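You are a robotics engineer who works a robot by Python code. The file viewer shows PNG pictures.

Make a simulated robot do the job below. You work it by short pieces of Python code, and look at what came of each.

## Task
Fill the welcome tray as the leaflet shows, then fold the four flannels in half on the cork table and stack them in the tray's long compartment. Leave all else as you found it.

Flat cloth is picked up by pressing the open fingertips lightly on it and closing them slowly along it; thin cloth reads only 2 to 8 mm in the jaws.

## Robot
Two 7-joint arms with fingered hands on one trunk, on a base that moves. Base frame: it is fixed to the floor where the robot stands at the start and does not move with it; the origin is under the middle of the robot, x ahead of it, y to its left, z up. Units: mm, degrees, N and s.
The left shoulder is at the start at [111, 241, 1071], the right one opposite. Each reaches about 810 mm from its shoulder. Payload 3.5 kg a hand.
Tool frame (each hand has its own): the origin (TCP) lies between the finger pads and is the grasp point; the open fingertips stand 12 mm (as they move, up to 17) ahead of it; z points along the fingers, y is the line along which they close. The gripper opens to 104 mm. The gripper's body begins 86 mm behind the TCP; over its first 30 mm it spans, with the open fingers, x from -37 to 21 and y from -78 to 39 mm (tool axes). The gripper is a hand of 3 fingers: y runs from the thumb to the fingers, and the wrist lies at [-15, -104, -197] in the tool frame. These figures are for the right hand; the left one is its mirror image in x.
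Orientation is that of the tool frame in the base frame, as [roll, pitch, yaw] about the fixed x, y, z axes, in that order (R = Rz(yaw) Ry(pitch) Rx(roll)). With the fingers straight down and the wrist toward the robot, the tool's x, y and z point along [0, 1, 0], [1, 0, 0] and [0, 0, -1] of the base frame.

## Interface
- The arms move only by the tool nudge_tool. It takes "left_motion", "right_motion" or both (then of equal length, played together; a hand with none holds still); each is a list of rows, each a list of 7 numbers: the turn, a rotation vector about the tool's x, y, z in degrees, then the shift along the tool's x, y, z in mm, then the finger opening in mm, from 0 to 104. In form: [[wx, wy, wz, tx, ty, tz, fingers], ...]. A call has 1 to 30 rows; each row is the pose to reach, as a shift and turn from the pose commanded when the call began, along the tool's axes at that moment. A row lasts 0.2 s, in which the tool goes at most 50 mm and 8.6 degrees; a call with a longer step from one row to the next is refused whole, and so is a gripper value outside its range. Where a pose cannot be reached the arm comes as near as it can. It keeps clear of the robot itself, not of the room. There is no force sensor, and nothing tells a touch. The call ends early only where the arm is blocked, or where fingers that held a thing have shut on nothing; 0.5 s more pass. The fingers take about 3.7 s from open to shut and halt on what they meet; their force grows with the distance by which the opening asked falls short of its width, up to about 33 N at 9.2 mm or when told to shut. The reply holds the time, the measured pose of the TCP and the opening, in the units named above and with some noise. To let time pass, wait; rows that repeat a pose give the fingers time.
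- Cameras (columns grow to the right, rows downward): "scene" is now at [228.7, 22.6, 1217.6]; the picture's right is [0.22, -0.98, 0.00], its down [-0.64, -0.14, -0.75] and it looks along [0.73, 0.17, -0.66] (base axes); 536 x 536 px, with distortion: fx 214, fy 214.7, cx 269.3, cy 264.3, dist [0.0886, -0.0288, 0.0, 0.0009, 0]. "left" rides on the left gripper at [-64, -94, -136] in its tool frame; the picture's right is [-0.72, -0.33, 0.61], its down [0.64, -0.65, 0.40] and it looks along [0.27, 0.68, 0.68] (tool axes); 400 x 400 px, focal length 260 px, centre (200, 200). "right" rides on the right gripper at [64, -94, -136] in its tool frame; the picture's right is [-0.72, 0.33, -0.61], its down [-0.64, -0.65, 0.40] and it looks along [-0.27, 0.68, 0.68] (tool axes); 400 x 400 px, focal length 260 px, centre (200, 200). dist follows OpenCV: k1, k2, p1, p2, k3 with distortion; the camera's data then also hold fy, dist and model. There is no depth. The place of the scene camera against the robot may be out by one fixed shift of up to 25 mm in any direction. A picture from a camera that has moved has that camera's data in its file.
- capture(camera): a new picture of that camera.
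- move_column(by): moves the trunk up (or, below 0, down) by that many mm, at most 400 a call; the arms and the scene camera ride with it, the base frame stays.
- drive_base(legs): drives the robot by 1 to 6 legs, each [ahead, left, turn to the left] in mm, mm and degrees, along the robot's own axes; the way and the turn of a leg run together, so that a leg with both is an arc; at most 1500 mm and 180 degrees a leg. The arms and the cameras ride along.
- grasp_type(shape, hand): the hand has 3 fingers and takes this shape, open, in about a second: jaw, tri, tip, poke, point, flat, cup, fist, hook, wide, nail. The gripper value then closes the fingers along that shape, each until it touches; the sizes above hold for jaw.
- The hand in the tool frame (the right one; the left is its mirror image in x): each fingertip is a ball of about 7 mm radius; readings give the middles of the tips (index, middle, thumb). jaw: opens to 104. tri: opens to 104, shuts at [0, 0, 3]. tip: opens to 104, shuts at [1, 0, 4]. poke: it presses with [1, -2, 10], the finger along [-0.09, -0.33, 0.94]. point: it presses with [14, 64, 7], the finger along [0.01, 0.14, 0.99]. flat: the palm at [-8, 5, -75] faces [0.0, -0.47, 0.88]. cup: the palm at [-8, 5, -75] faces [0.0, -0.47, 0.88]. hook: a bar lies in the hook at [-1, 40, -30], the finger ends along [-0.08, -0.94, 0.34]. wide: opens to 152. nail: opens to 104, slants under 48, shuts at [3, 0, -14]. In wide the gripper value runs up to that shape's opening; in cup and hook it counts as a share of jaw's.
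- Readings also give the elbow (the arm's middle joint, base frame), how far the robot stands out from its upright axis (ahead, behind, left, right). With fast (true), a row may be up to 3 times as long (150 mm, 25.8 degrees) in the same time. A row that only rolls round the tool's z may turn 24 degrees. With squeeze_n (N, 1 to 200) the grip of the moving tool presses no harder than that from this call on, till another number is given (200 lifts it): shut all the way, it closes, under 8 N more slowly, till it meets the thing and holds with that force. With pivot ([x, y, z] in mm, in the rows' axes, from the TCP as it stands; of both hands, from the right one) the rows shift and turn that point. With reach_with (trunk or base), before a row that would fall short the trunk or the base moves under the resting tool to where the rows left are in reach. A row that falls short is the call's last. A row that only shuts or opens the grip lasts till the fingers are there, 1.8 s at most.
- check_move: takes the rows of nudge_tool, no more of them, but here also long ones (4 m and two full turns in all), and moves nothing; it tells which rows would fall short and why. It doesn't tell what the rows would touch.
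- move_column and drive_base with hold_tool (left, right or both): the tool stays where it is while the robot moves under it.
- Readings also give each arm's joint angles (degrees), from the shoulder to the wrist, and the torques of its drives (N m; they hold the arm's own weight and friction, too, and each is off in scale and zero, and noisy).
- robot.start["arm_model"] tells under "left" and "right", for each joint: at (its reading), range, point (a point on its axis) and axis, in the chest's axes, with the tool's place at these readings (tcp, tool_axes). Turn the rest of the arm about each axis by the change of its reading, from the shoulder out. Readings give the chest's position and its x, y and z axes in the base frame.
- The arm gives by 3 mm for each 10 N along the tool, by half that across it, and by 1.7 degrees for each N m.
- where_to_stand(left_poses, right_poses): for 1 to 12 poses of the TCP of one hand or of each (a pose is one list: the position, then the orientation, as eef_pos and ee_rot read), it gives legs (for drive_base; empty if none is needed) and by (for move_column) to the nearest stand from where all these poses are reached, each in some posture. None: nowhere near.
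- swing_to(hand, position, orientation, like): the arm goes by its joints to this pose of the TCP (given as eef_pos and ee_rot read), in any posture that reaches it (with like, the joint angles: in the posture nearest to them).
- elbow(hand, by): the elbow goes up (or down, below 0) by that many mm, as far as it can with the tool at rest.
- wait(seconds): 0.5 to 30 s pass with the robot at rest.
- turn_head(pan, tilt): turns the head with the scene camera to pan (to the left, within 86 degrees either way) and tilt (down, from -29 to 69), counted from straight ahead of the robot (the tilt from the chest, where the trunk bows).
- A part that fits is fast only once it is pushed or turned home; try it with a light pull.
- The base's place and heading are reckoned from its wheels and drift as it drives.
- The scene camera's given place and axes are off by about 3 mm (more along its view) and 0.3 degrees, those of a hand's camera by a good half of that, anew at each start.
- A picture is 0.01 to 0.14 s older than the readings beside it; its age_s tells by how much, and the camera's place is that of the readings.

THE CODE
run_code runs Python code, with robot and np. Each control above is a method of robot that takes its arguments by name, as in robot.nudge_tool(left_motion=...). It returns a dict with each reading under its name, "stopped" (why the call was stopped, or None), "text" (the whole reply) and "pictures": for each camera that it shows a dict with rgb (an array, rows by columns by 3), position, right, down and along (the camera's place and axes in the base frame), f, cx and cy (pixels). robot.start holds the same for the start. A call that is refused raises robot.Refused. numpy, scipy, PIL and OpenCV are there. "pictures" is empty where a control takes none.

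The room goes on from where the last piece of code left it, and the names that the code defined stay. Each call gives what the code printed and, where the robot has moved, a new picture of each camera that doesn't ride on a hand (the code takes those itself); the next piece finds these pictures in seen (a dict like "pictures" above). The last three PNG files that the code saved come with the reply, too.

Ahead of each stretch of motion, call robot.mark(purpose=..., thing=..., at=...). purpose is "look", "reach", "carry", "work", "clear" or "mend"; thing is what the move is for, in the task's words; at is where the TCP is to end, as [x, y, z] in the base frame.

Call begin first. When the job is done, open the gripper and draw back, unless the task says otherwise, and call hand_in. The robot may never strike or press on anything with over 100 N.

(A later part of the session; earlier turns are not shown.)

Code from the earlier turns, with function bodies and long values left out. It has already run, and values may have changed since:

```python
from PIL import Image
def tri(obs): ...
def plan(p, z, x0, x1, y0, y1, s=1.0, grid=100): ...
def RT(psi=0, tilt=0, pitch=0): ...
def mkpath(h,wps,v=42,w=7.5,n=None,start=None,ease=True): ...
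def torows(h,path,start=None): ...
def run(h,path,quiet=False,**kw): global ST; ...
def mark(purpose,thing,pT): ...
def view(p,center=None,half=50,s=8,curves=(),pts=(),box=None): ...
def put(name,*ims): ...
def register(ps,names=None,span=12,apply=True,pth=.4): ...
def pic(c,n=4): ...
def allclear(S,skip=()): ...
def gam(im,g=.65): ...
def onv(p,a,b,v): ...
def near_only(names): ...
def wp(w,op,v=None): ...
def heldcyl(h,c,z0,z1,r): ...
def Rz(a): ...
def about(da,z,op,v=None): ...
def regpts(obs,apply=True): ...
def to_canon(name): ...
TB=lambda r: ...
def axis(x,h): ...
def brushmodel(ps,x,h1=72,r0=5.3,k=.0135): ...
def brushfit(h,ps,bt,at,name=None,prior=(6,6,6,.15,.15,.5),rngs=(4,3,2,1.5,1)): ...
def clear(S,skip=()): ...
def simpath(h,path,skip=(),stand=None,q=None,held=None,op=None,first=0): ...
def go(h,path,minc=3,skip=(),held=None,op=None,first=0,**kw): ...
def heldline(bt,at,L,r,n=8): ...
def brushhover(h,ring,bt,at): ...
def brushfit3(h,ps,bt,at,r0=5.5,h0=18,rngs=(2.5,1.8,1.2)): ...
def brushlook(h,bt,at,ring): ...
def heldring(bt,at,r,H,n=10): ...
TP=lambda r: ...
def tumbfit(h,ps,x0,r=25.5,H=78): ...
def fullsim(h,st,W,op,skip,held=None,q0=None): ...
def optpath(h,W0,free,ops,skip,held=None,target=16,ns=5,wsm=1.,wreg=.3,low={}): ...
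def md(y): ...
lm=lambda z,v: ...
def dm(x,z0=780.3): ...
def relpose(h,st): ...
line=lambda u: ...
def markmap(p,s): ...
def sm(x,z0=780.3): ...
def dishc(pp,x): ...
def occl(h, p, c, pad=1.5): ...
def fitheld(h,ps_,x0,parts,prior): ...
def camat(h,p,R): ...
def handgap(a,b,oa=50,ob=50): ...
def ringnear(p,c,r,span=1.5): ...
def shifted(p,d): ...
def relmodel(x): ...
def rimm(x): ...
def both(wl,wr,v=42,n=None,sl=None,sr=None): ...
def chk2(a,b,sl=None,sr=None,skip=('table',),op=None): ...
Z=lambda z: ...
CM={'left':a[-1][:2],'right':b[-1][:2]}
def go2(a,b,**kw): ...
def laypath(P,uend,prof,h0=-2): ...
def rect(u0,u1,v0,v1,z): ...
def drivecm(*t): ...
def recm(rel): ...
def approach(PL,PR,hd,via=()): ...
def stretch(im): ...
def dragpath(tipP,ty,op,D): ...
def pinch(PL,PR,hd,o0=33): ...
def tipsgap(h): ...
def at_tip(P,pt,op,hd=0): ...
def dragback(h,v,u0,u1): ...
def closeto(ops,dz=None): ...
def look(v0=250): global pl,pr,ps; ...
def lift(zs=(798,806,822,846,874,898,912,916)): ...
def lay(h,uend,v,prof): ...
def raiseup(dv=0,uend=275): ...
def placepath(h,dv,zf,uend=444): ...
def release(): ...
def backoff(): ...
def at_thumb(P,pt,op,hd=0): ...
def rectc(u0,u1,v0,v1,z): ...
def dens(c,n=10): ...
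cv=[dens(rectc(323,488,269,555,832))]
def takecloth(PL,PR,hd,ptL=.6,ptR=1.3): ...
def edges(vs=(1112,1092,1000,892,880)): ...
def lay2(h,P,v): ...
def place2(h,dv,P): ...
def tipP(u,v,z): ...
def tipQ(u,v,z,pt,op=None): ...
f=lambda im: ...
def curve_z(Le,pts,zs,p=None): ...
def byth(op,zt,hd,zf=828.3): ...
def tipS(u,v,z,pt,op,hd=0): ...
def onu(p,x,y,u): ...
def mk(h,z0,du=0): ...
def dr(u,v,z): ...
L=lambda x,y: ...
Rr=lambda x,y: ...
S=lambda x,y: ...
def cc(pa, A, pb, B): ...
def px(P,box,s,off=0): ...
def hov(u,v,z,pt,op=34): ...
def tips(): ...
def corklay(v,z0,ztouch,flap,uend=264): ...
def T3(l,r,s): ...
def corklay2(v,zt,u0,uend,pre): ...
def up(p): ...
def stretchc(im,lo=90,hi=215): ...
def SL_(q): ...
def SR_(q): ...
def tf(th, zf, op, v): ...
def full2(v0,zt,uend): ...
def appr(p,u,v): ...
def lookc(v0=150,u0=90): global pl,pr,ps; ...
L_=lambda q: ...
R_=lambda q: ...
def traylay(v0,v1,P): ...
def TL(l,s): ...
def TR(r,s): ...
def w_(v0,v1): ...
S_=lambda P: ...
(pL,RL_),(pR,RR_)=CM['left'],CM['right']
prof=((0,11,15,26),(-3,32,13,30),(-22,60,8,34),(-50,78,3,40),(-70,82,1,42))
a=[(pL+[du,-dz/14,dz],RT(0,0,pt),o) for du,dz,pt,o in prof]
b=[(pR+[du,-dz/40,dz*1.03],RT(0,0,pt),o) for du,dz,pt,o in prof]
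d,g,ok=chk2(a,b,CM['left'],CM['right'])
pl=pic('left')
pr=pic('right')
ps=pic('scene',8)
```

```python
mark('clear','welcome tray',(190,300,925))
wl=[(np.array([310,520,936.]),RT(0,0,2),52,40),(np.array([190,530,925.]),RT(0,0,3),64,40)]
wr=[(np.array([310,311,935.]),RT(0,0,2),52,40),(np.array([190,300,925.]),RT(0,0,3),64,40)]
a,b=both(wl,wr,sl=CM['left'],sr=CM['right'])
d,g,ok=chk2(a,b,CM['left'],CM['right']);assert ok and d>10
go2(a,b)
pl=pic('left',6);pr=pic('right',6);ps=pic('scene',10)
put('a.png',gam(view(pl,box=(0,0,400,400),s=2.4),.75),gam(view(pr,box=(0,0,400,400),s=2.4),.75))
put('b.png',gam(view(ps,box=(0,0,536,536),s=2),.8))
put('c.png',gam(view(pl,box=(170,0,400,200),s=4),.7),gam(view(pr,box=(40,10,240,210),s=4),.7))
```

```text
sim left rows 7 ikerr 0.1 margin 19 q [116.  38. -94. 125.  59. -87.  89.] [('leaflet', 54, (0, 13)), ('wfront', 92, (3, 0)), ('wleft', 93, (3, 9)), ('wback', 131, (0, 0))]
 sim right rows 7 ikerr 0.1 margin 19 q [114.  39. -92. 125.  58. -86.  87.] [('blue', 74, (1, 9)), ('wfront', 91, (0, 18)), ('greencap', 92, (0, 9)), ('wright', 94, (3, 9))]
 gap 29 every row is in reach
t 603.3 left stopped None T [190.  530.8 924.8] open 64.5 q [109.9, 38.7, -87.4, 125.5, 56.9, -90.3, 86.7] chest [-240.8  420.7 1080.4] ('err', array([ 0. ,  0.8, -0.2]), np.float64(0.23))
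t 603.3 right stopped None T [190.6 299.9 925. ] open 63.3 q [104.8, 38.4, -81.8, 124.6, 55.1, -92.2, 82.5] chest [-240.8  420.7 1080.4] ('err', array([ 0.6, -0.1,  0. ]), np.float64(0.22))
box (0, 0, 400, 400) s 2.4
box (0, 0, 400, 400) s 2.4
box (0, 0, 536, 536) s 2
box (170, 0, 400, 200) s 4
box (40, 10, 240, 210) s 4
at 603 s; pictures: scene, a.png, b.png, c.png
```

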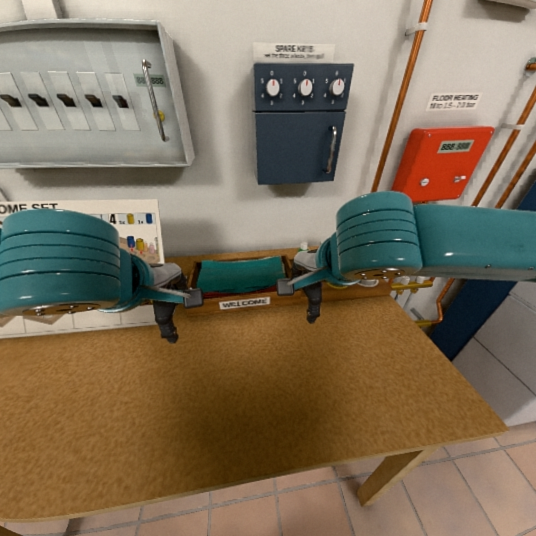

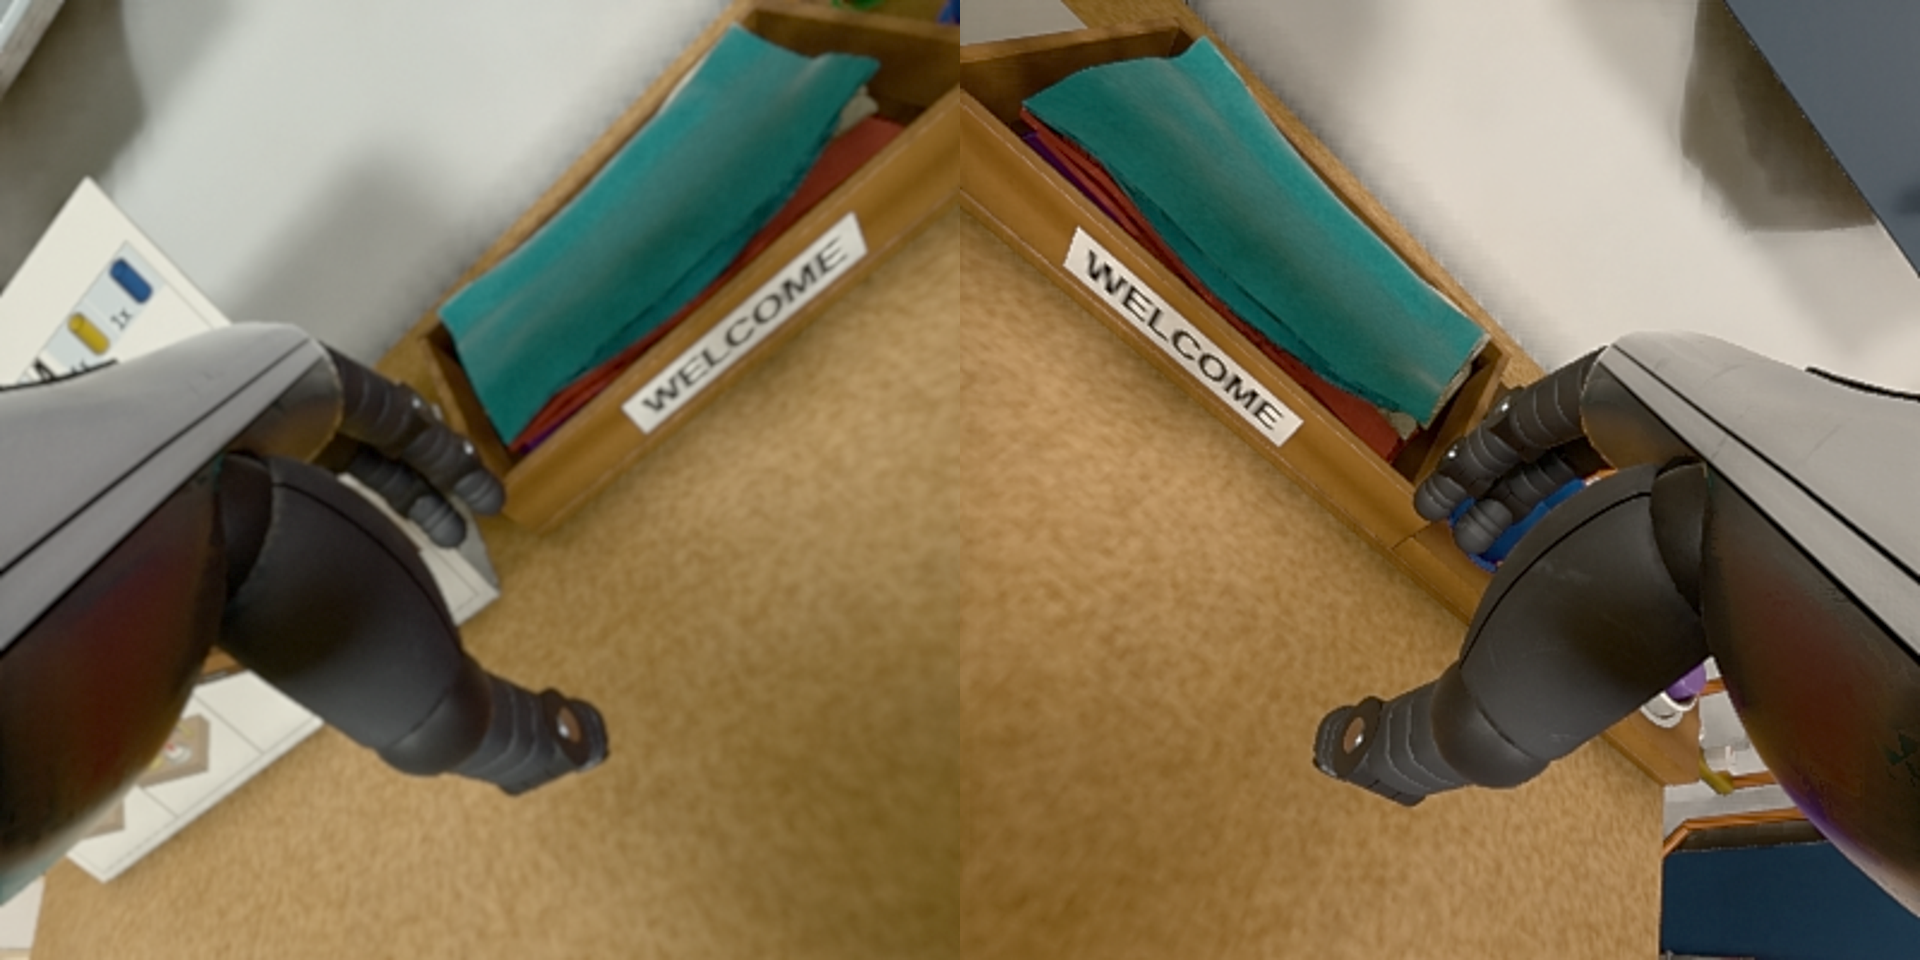

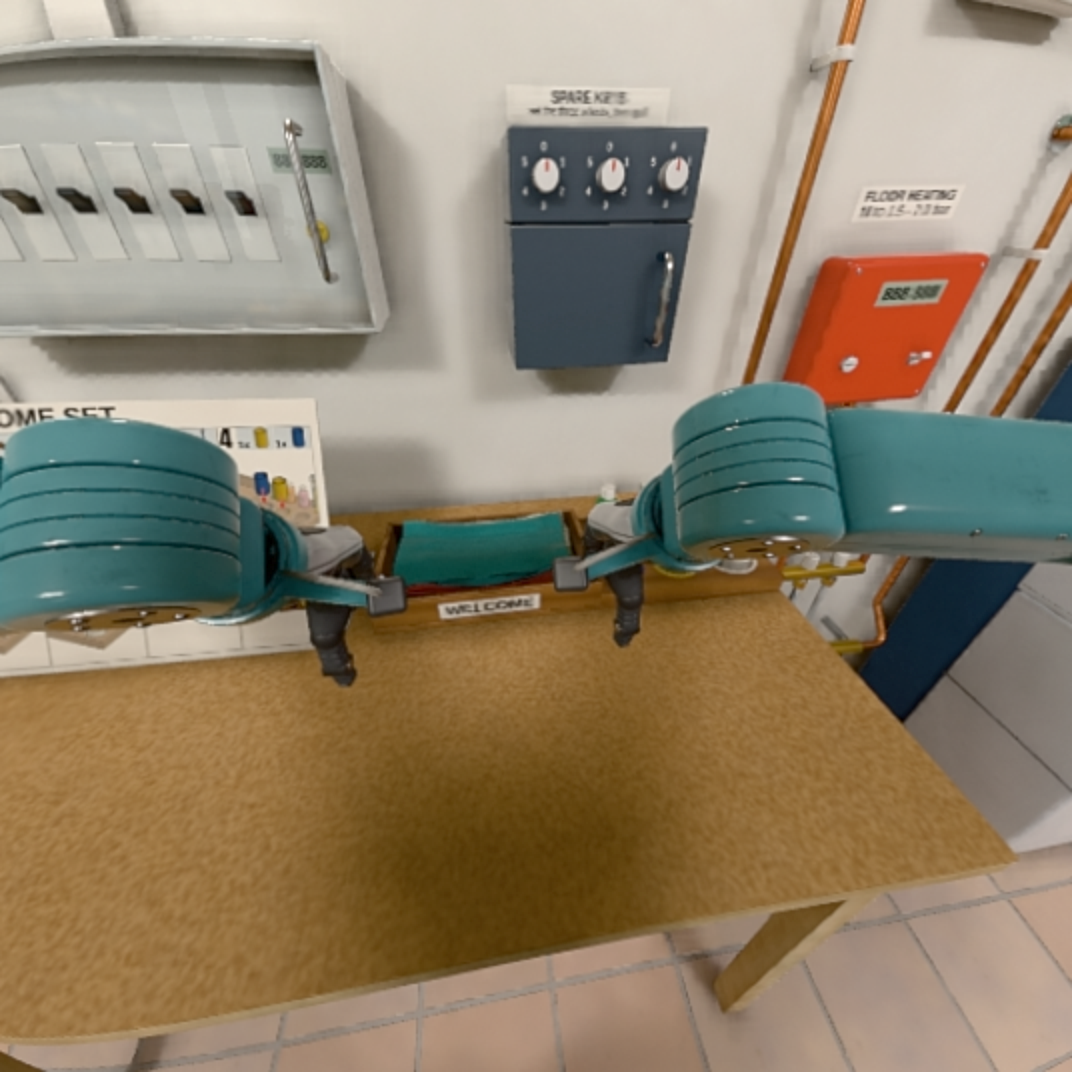

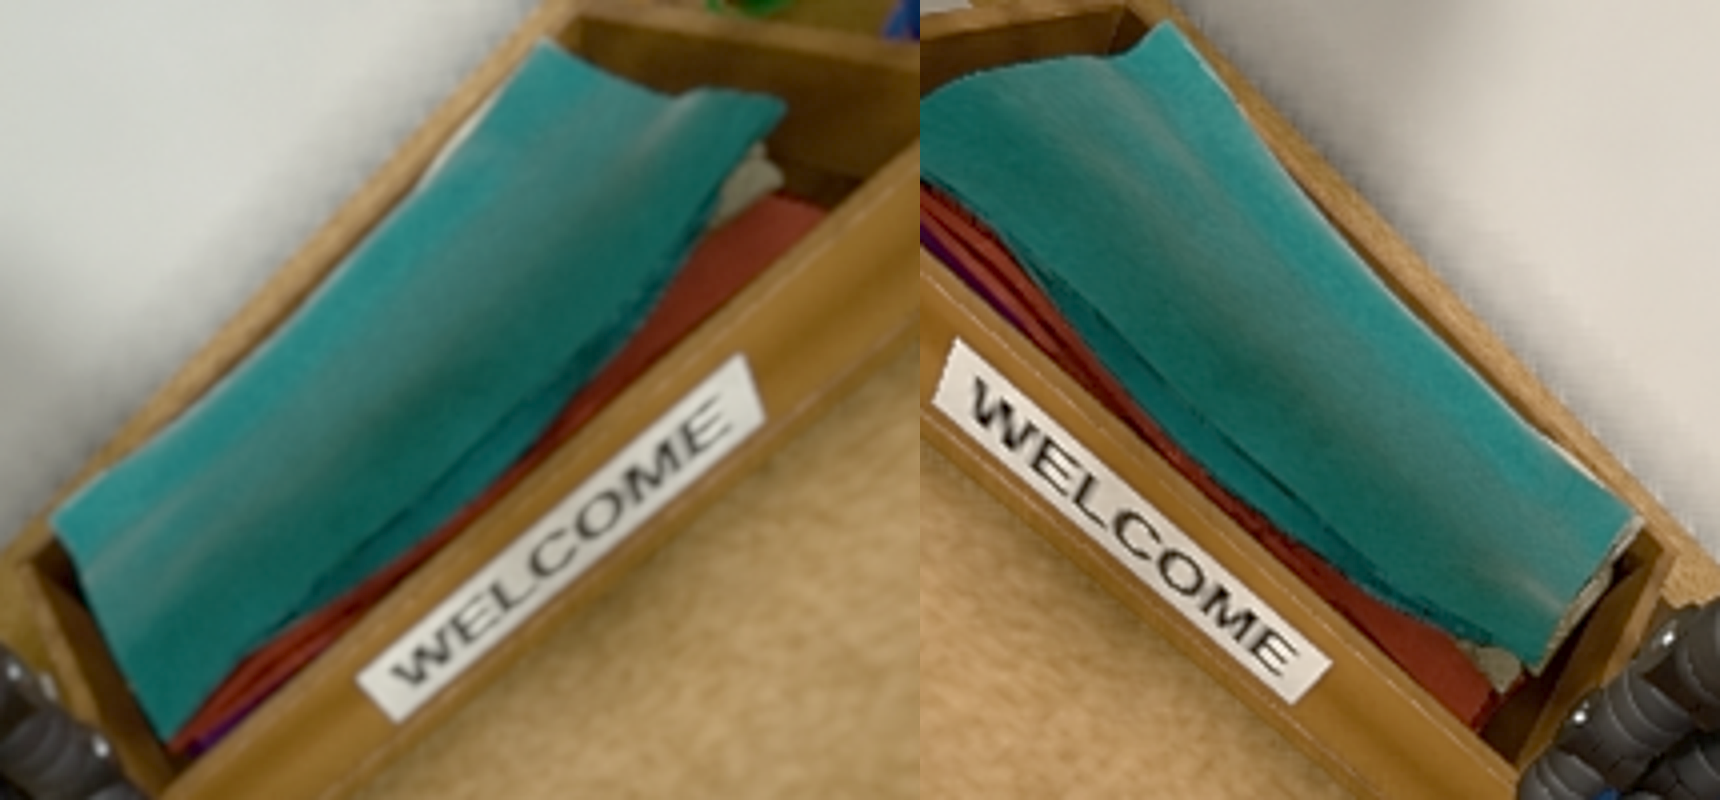

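```python
pl=pic('left',16);pr=pic('right',16);ps=pic('scene',16)
put('a.png',gam(view(pl,box=(320,5,385,75),s=13),.6),gam(view(pr,box=(160,140,225,200),s=14),.6))
put('b.png',gam(view(pl,box=(190,135,260,200),s=12),.6),gam(view(pr,box=(15,15,95,85),s=11),.6))
print('teal FR',tri([(pl,*px([(785,103)],(170,0),4)[0]),(pr,*px([(1537,670)],(40,10),4,920)[0])]))
print('teal FL',tri([(pl,*px([(165,745)],(170,0),4)[0]),(pr,(1025-960)/2.4,103/2.4)]))
print('teal BR',tri([(pl,*px([(545,40)],(170,0),4)[0]),(pr,*px([(1637,515)],(40,10),4,920)[0])]))
print('teal BL',tri([(pl,*px([(50,520)],(170,0),4)[0]),(pr,*px([(1165,22)],(40,10),4,920)[0])]))
print('cream FR',tri([(pl,*px([(783,183)],(170,0),4)[0]),(pr,*px([(1500,693)],(40,10),4,920)[0])]))
print('hump',tri([(pl,*px([(695,90)],(170,0),4)[0]),(pr,*px([(1565,610)],(40,10),4,920)[0])]))
```

```text
box (320, 5, 385, 75) s 13
box (160, 140, 225, 200) s 14
box (190, 135, 260, 200) s 12
box (15, 15, 95, 85) s 11
teal FR (array([350.6, 296.6, 846.8]), [1.3, 1.3])
teal FL (array([364.8, 544.6, 813.7]), [0.5, 0.5])
teal BR (array([469.4, 290.4, 845.9]), [0.6, 0.6])
teal BL (array([473.5, 529.8, 849.6]), [0.8, 0.8])
cream FR (array([361.7, 295.5, 817.8]), [0.4, 0.4])
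hump (array([383.1, 298.5, 847.8]), [0.6, 0.6])
at 603 s; pictures: a.png, b.png
```

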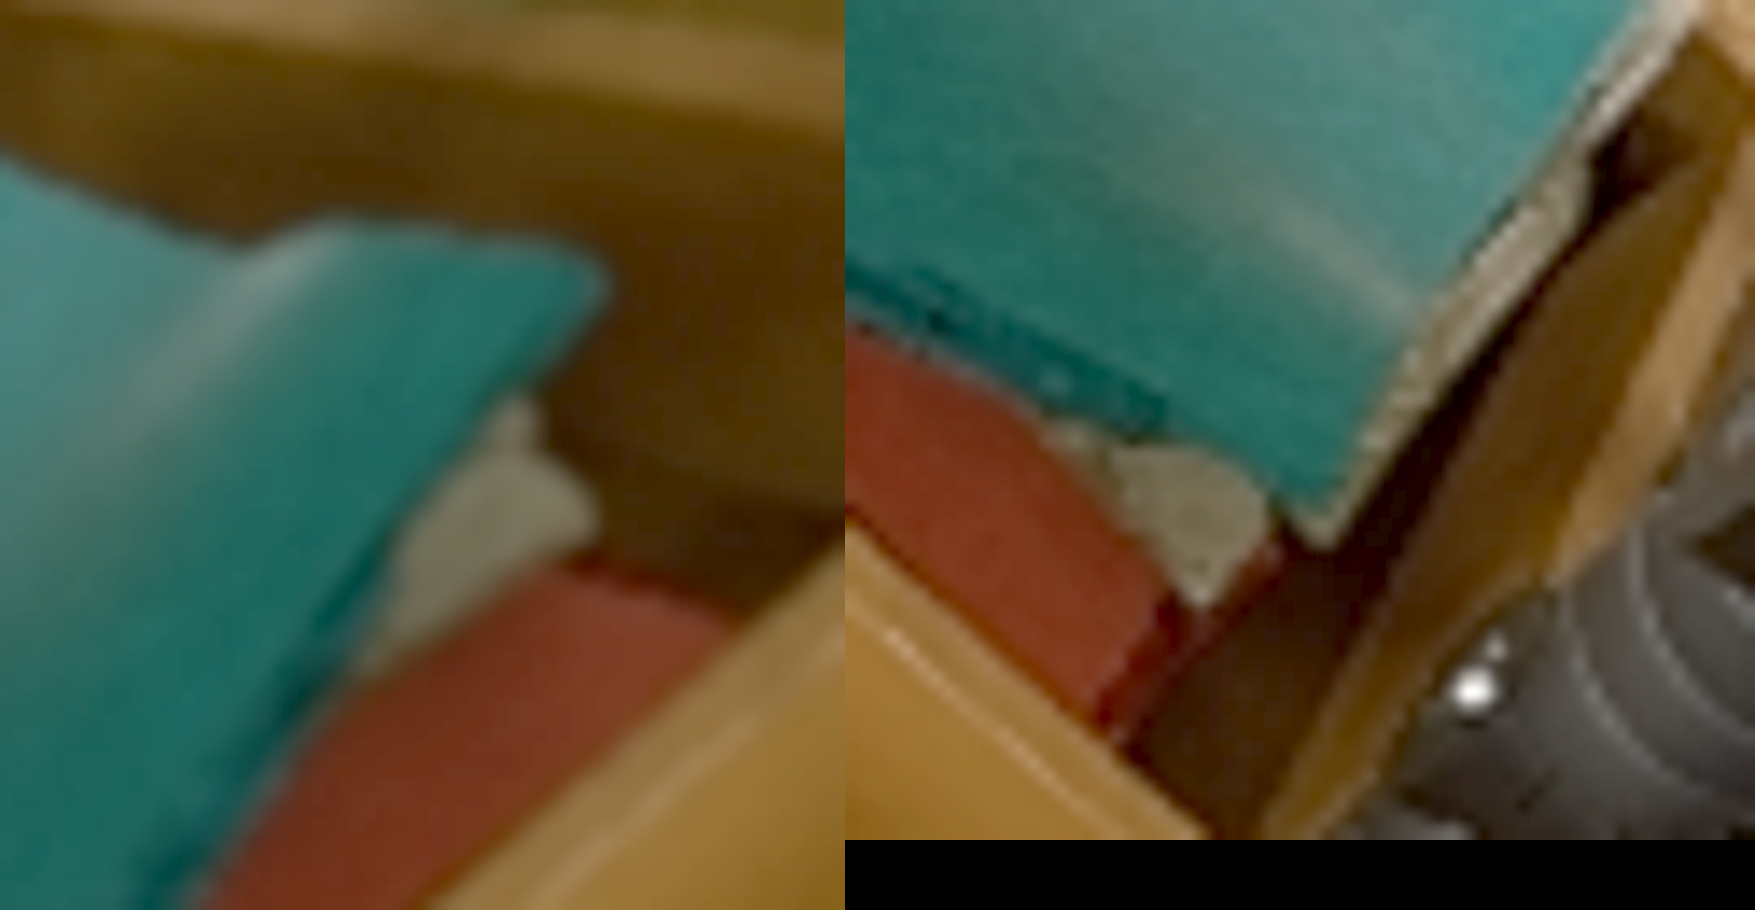

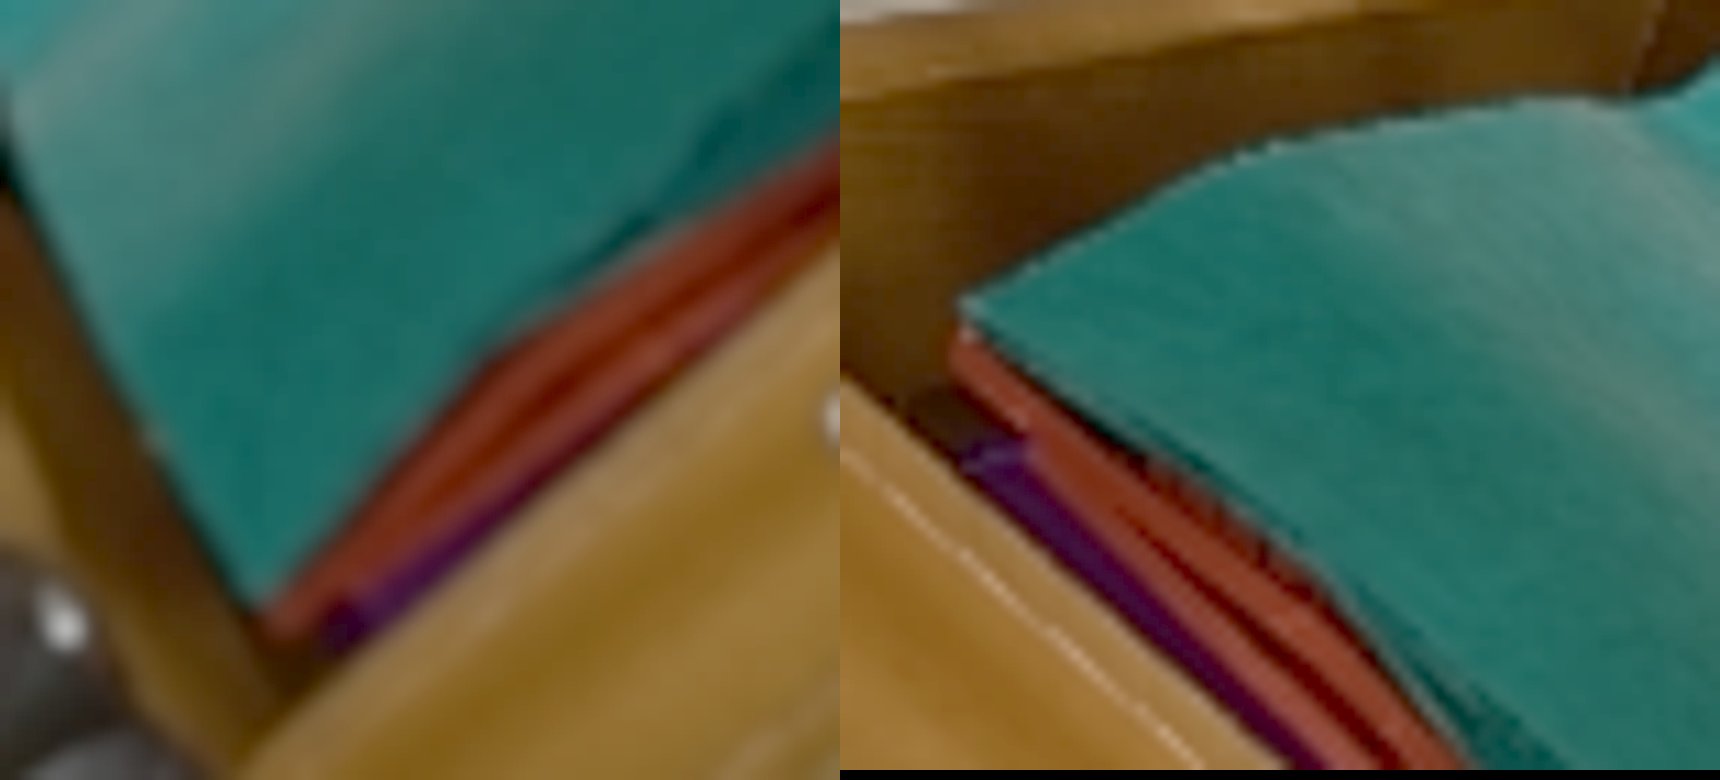

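```python
import io,contextlib
tgtp=np.array([378,293,830.]);best=[]
for psi in (15,30,45):
  for pt in (20,35,48):
    for tilt in (0,15,30):
      for u,v,z in ((290,230,900),(330,260,910),(370,290,900),(300,190,930),(350,230,935),(400,300,890)):
        R=RT(psi,tilt,pt);p=np.array([u,v,z],float);c=p+R@[64,-94,-136];d=tgtp-c
        dl=R.T@d;al=dl@[-.27,.68,.68];x=dl@[-.72,.33,-.61]/al*260+200;y=dl@[-.64,-.65,.40]/al*260+200
        if not(al>0 and 10<x<150 and 10<y<390): continue
        lat=d[1]/-d[2];best.append((lat*200/np.linalg.norm(d),psi,pt,tilt,(u,v,z),c.round(),round(lat,2),round(np.degrees(np.arctan2(-d[2],np.hypot(d[0],d[1])))),round(np.linalg.norm(d)),round(x),round(y)))
best.sort(key=lambda t:-t[0]);n_=0
for t in best[:60]:
    pa=mkpath('right',[(np.array(t[4],float),RT(t[1],t[3],t[2]),40)],start=CM['right'])
    f_=io.StringIO()
    with contextlib.redirect_stdout(f_): d=simpath('right',pa)
    s_=f_.getvalue();m_=float(s_.split('margin ')[1].split()[0]);e_=float(s_.split('ikerr ')[1].split()[0])
    if d>20 and m_>12 and e_<1:
        print(t[1:],'clear %.0f margin %.0f gap %.0f'%(d,m_,min(handgap(CM['left'],x) for x in pa)));n_+=1
        if n_>9: break
```

```text
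(45, 48, 30, (350, 230, 935), array([236.,  98., 965.]), np.float64(1.44), 29, 277, 134, 339) clear 33 margin 19 gap 75
(45, 48, 0, (290, 230, 900), array([129., 159., 921.]), np.float64(1.47), 18, 297, 140, 278) clear 45 margin 15 gap 73
(45, 48, 15, (300, 190, 930), array([159.,  87., 959.]), np.float64(1.6), 23, 327, 128, 294) clear 59 margin 17 gap 76
(30, 48, 30, (300, 190, 930), array([155.,  92., 960.]), np.float64(1.54), 23, 327, 132, 303) clear 62 margin 17 gap 76
(45, 48, 15, (350, 230, 935), array([209., 127., 964.]), np.float64(1.24), 29, 272, 104, 322) clear 33 margin 19 gap 74
(45, 48, 0, (300, 190, 930), array([139., 119., 951.]), np.float64(1.43), 22, 319, 97, 273) clear 59 margin 15 gap 75
(30, 48, 30, (350, 230, 935), array([205., 132., 965.]), np.float64(1.19), 30, 272, 115, 336) clear 33 margin 19 gap 74
(30, 48, 15, (290, 230, 900), array([127., 167., 929.]), np.float64(1.27), 19, 298, 145, 280) clear 42 margin 15 gap 73
(45, 48, 0, (330, 260, 910), array([169., 189., 931.]), np.float64(1.03), 23, 254, 127, 307) clear 22 margin 18 gap 71
(15, 48, 30, (290, 230, 900), array([125., 173., 930.]), np.float64(1.2), 20, 298, 147, 286) clear 39 margin 15 gap 73
at 603 s; pictures: none, as the robot has not moved
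```

```python
tg_=(np.array([290,232,903.]),RT(38,5,45),40)
mark('look','teal flannel',tg_[0])
pa=mkpath('right',[tg_],start=CM['right']);d=simpath('right',pa);g=min(handgap(CM['left'],x) for x in pa)
t=robot.check_move(right_motion=torows('right',pa,CM['right']))['text'];print(d,g,t[:40]);assert 'every row is in reach' in t and d>25 and g>20
pr0=pr;run('right',pa,start=CM['right']);CM['right']=pa[-1][:2]
pr=pic('right',16)
put('a.png',gam(view(pr,box=(0,0,400,400),s=2.2),.7),gam(view(pr,center=[385,293,832],half=45,s=10),.6))
```

```text
sim right rows 10 ikerr 0.1 margin 16 q [ 81.  64. -81. 105.  22.   2.  58.] [('blue', 45, (9, 9)), ('wright', 65, (9, 18)), ('wfront', 67, (9, 18)), ('trayblock', 74, (9, 18))]
45.03383917495478 72.08644646675141 every row is in reach
right fingertips a
t 605.8 right stopped None T [289.8 232.2 902.8] open 39.1 q [80.2, 64.0, -80.2, 105.6, 21.1, 1.2, 58.9] chest [-241.2  420.8 1081.1] ('err', array([-0.2,  0.2, -0.2]), np.float64(0.25))
box (0, 0, 400, 400) s 2.2
box (100, 227, 190, 317) s 10
at 606 s; pictures: scene, a.png
```

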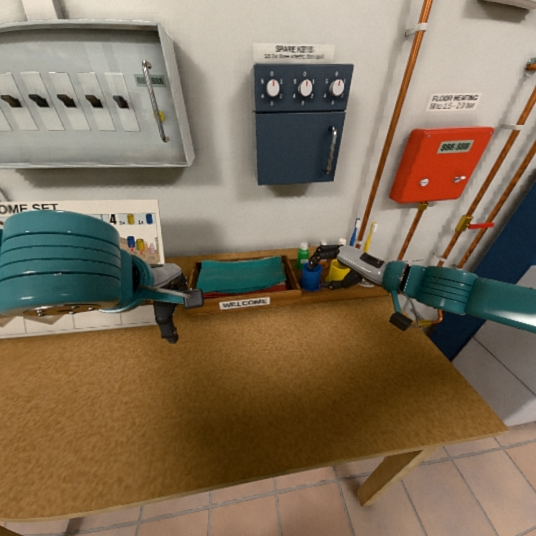

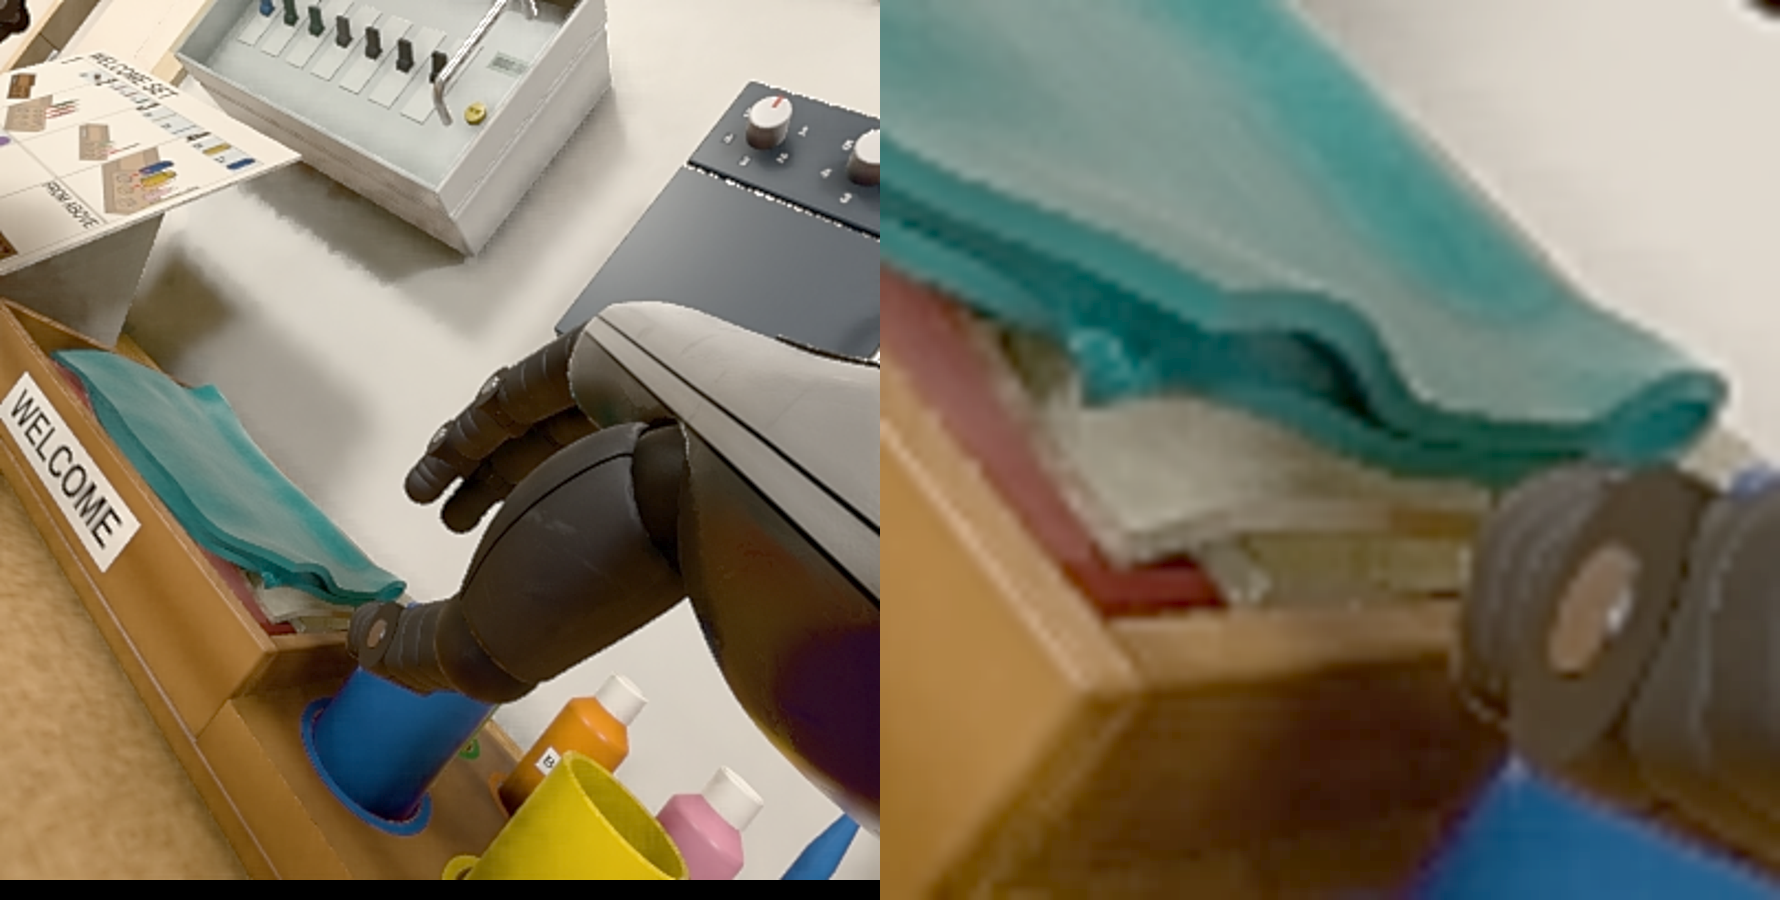

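```python
N_=lambda q:(pr,*px([q],(100,227),10,880)[0]);O_=lambda q:(pr0,*px([q],(160,140),14,845)[0])
tb=tri([N_((1088,392)),O_((1150,438))]);tt=tri([N_((1228,308)),O_((1318,515))]);print('bottom',tb,'top',tt,np.linalg.norm(tb[0]-tt[0]))
print('cream top',tri([N_((1120,555)),O_((1203,605))]),'cream bottom',tri([N_((1235,595)),O_((1325,550))]))
for v in (292,298,304,310): print(v,onv(*N_((1088,392)),v).round(),onv(*N_((1228,308)),v).round())
def upright2(p,box,s):
    im=view(p,box=box,s=s);up=np.array([0,0,1.]);ang_=np.degrees(np.arctan2(up@np.array(p['right']),-(up@np.array(p['down']))))
    return np.array(Image.fromarray(im).rotate(ang_,Image.BICUBIC))
put('a.png',gam(upright2(pr,(10,140,200,330),7),.6))
```

```text
bottom (array([365.9, 310.6, 825.4]), [0.6, 0.6]) top (array([351.5, 296.9, 846.4]), [1.4, 1.4]) 28.95950563491049
cream top (array([363. , 294.6, 817.3]), [0.3, 0.3]) cream bottom (array([378.2, 287.5, 818.5]), [1.6, 1.6])
292 [333. 292. 840.] [344. 292. 851.]
298 [344. 298. 835.] [355. 298. 846.]
304 [354. 304. 830.] [366. 304. 842.]
310 [364. 310. 826.] [377. 310. 838.]
box (10, 140, 200, 330) s 7
at 606 s; pictures: a.png
```

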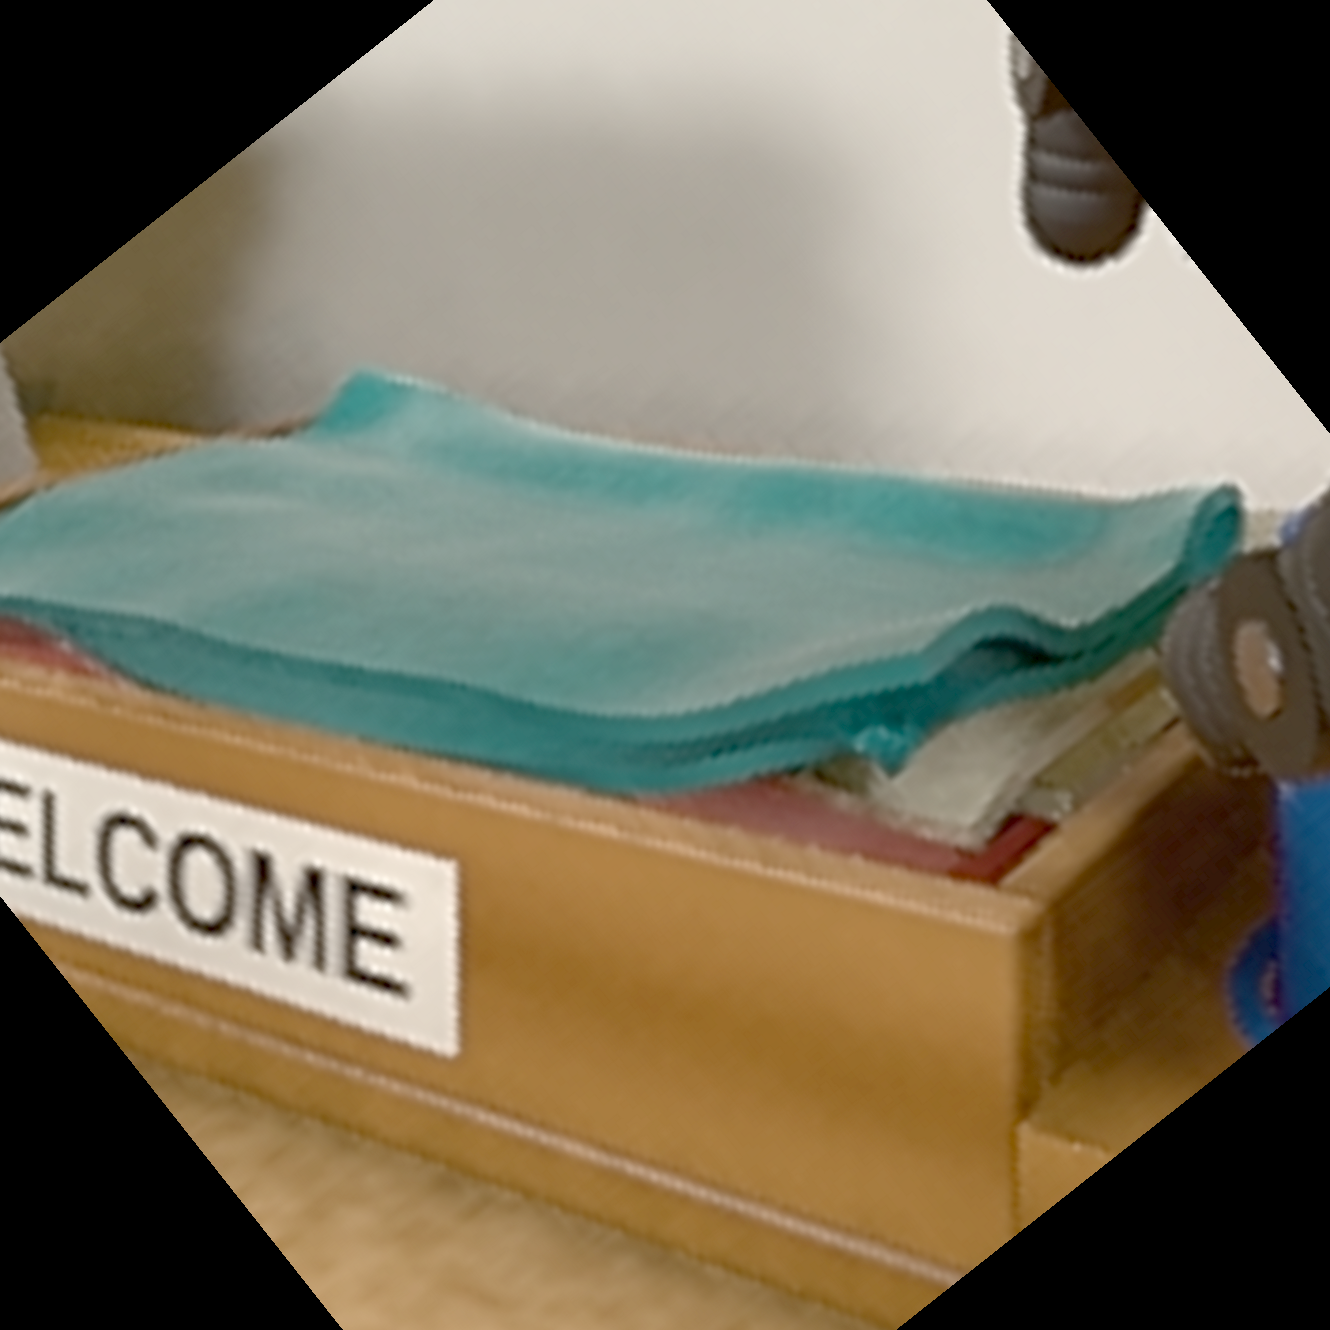

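```python
for tg_ in [(np.array([200,160,905.]),RT(25,3,30),64),(np.array([215,170,915.]),RT(30,4,35),64),(np.array([210,190,925.]),RT(15,2,20),64)]:
    pa=mkpath('right',[tg_],start=CM['right']);d=simpath('right',pa)
    t=robot.check_move(right_motion=torows('right',pa,CM['right']))['text']
    if 'every row is in reach' in t and d>25: break
else: raise SystemExit
mark('clear','welcome tray',tg_[0])
run('right',pa,start=CM['right']);CM['right']=pa[-1][:2]
pr=pic('right',8);ps=pic('scene',12)
put('a.png',gam(view(ps,box=(170,205,410,325),s=7),.8))
put('b.png',gam(view(pr,box=(0,0,400,400),s=2.4),.8),gam(view(ps,box=(0,0,536,536),s=1.79),.8))
print(register([pr,ps],['white','yellow'],apply=False))
```

```text
sim right rows 5 ikerr 0.1 margin 14 q [ 89.  85. -86. 130.  36. -23.  53.] [('blue', 50, (0, 9)), ('wright', 80, (0, 18)), ('wfront', 82, (0, 18)), ('trayblock', 82, (0, 18))]
t 607.3 right stopped None T [199.7 160.5 904.8] open 62.1 q [91.0, 84.5, -87.8, 130.4, 35.2, -23.3, 54.2] chest [-241.1  420.8 1081. ] ('err', array([-0.3,  0.5, -0.2]), np.float64(0.24))
box (170, 205, 410, 325) s 7
box (0, 0, 400, 400) s 2.4
box (0, 0, 536, 536) s 1.79
  edgefit n [20, 21, 17, 18, 6, 28, 7, 33] med px 0.24
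reg (np.float32(23.670979), np.int64(0), np.int64(-2)) [-0.44 -0.46 -0.  ]
[-0.4 -0.5 -0. ]
at 607 s; pictures: scene, a.png, b.png
```

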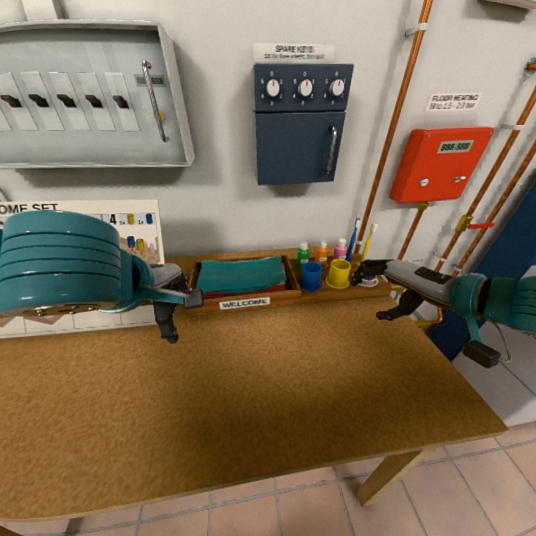

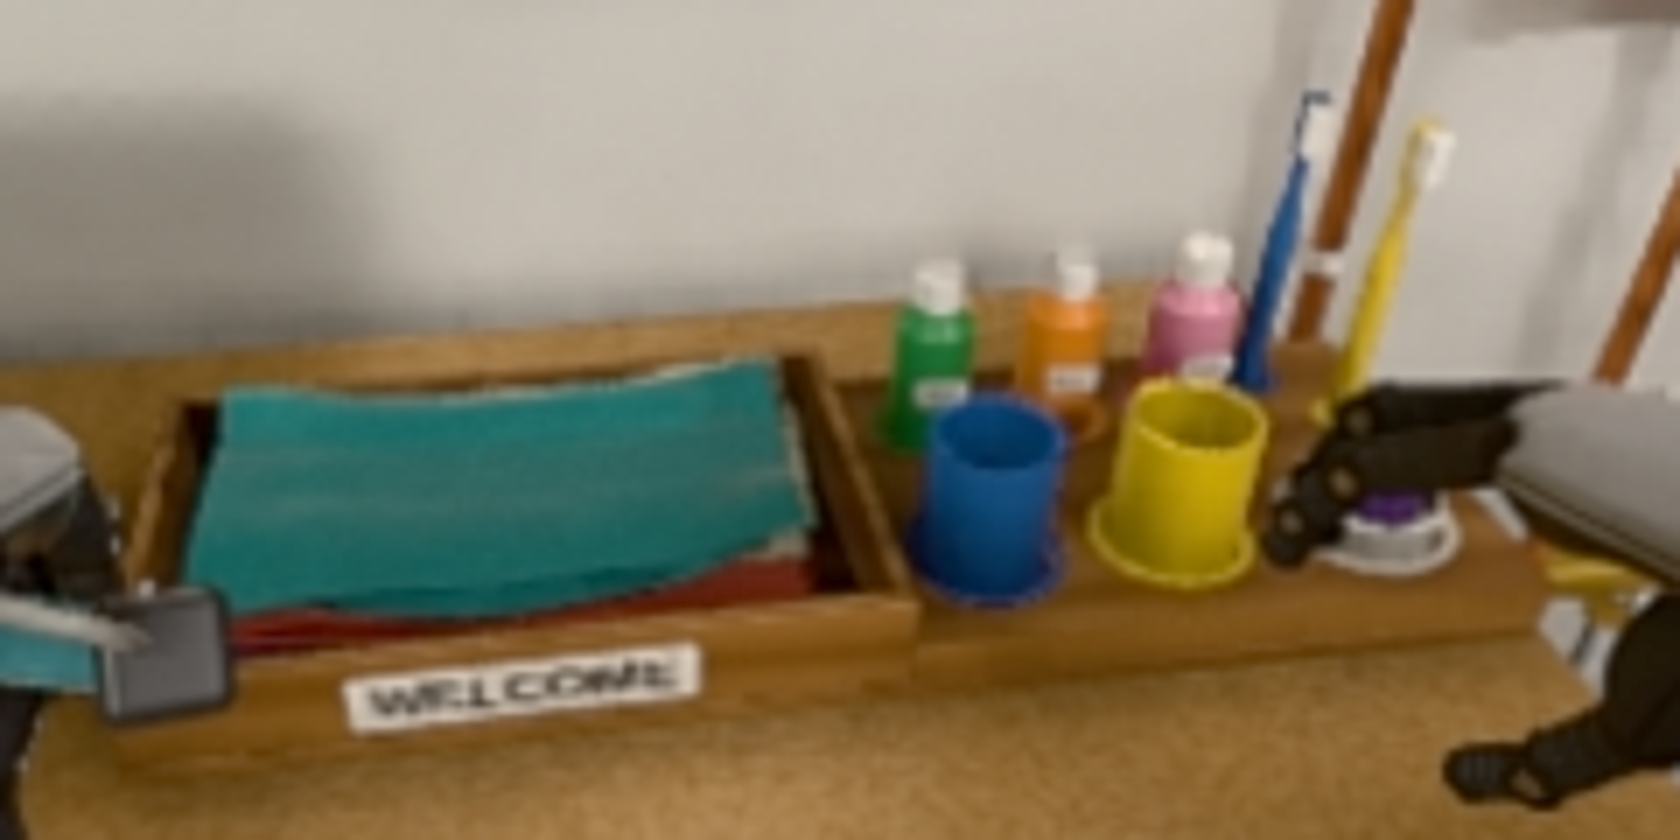

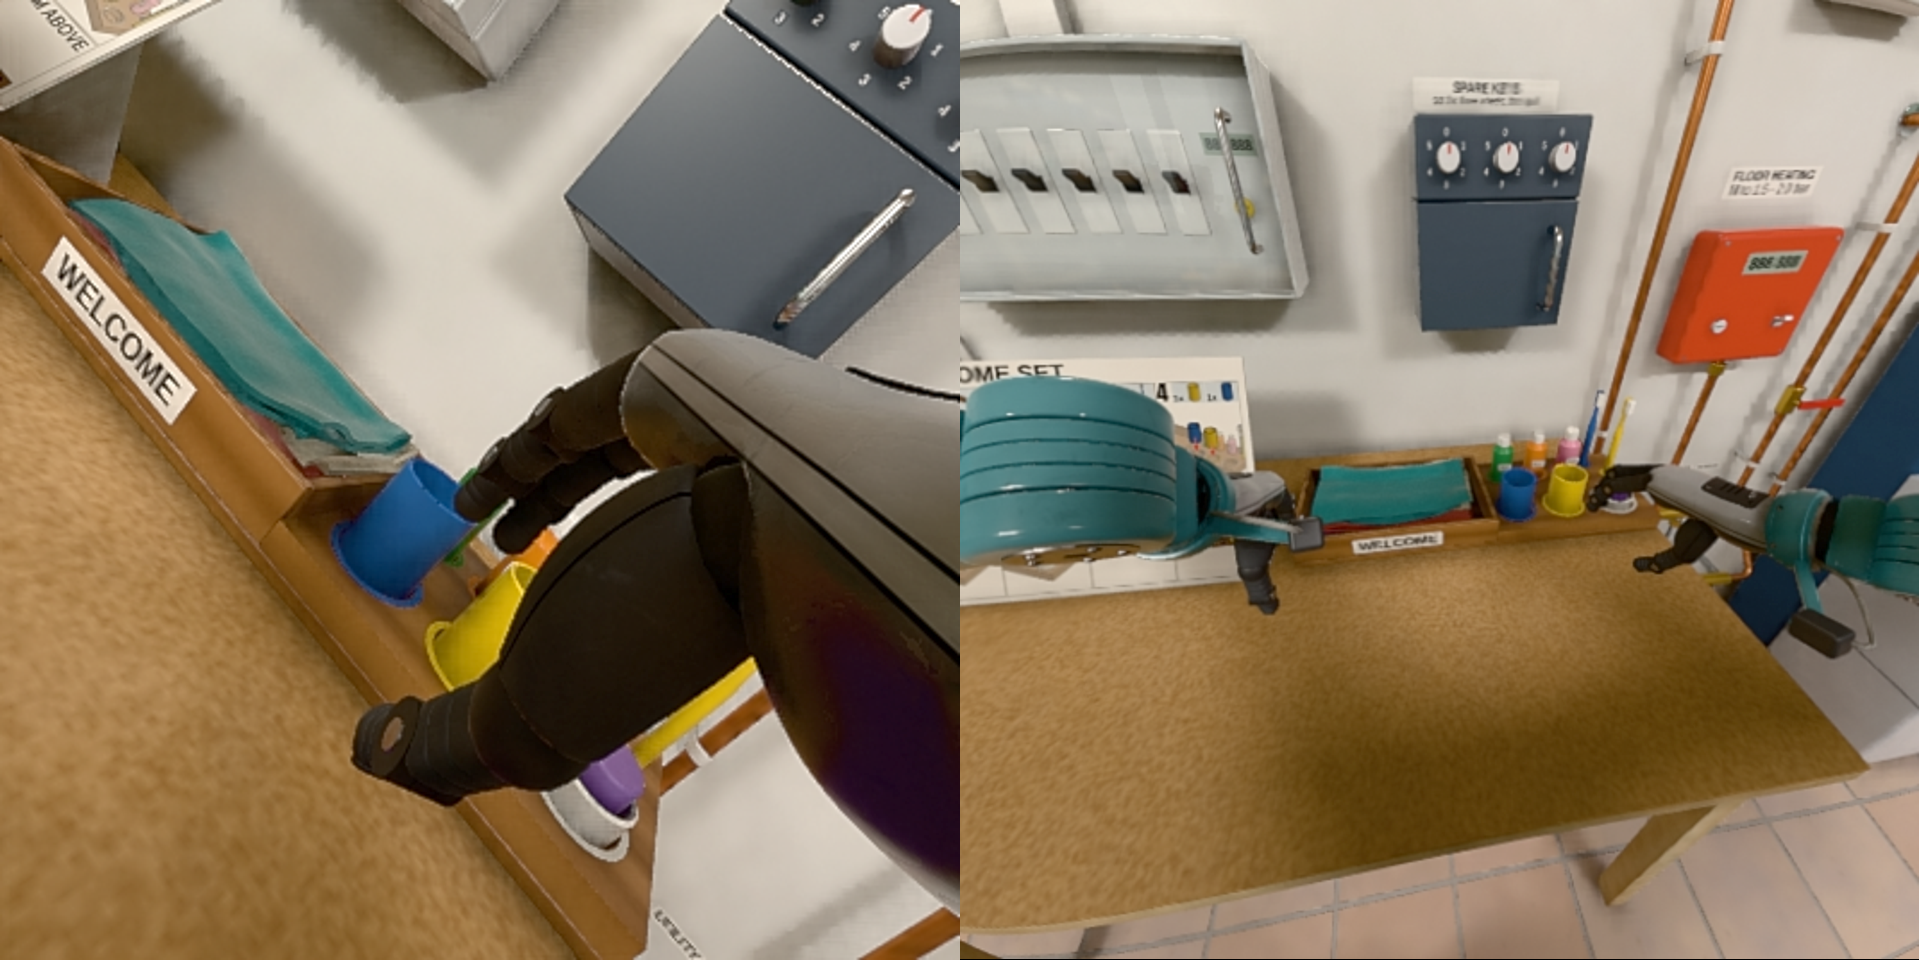

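Request:
hand_in()

```text
Handed in.
```

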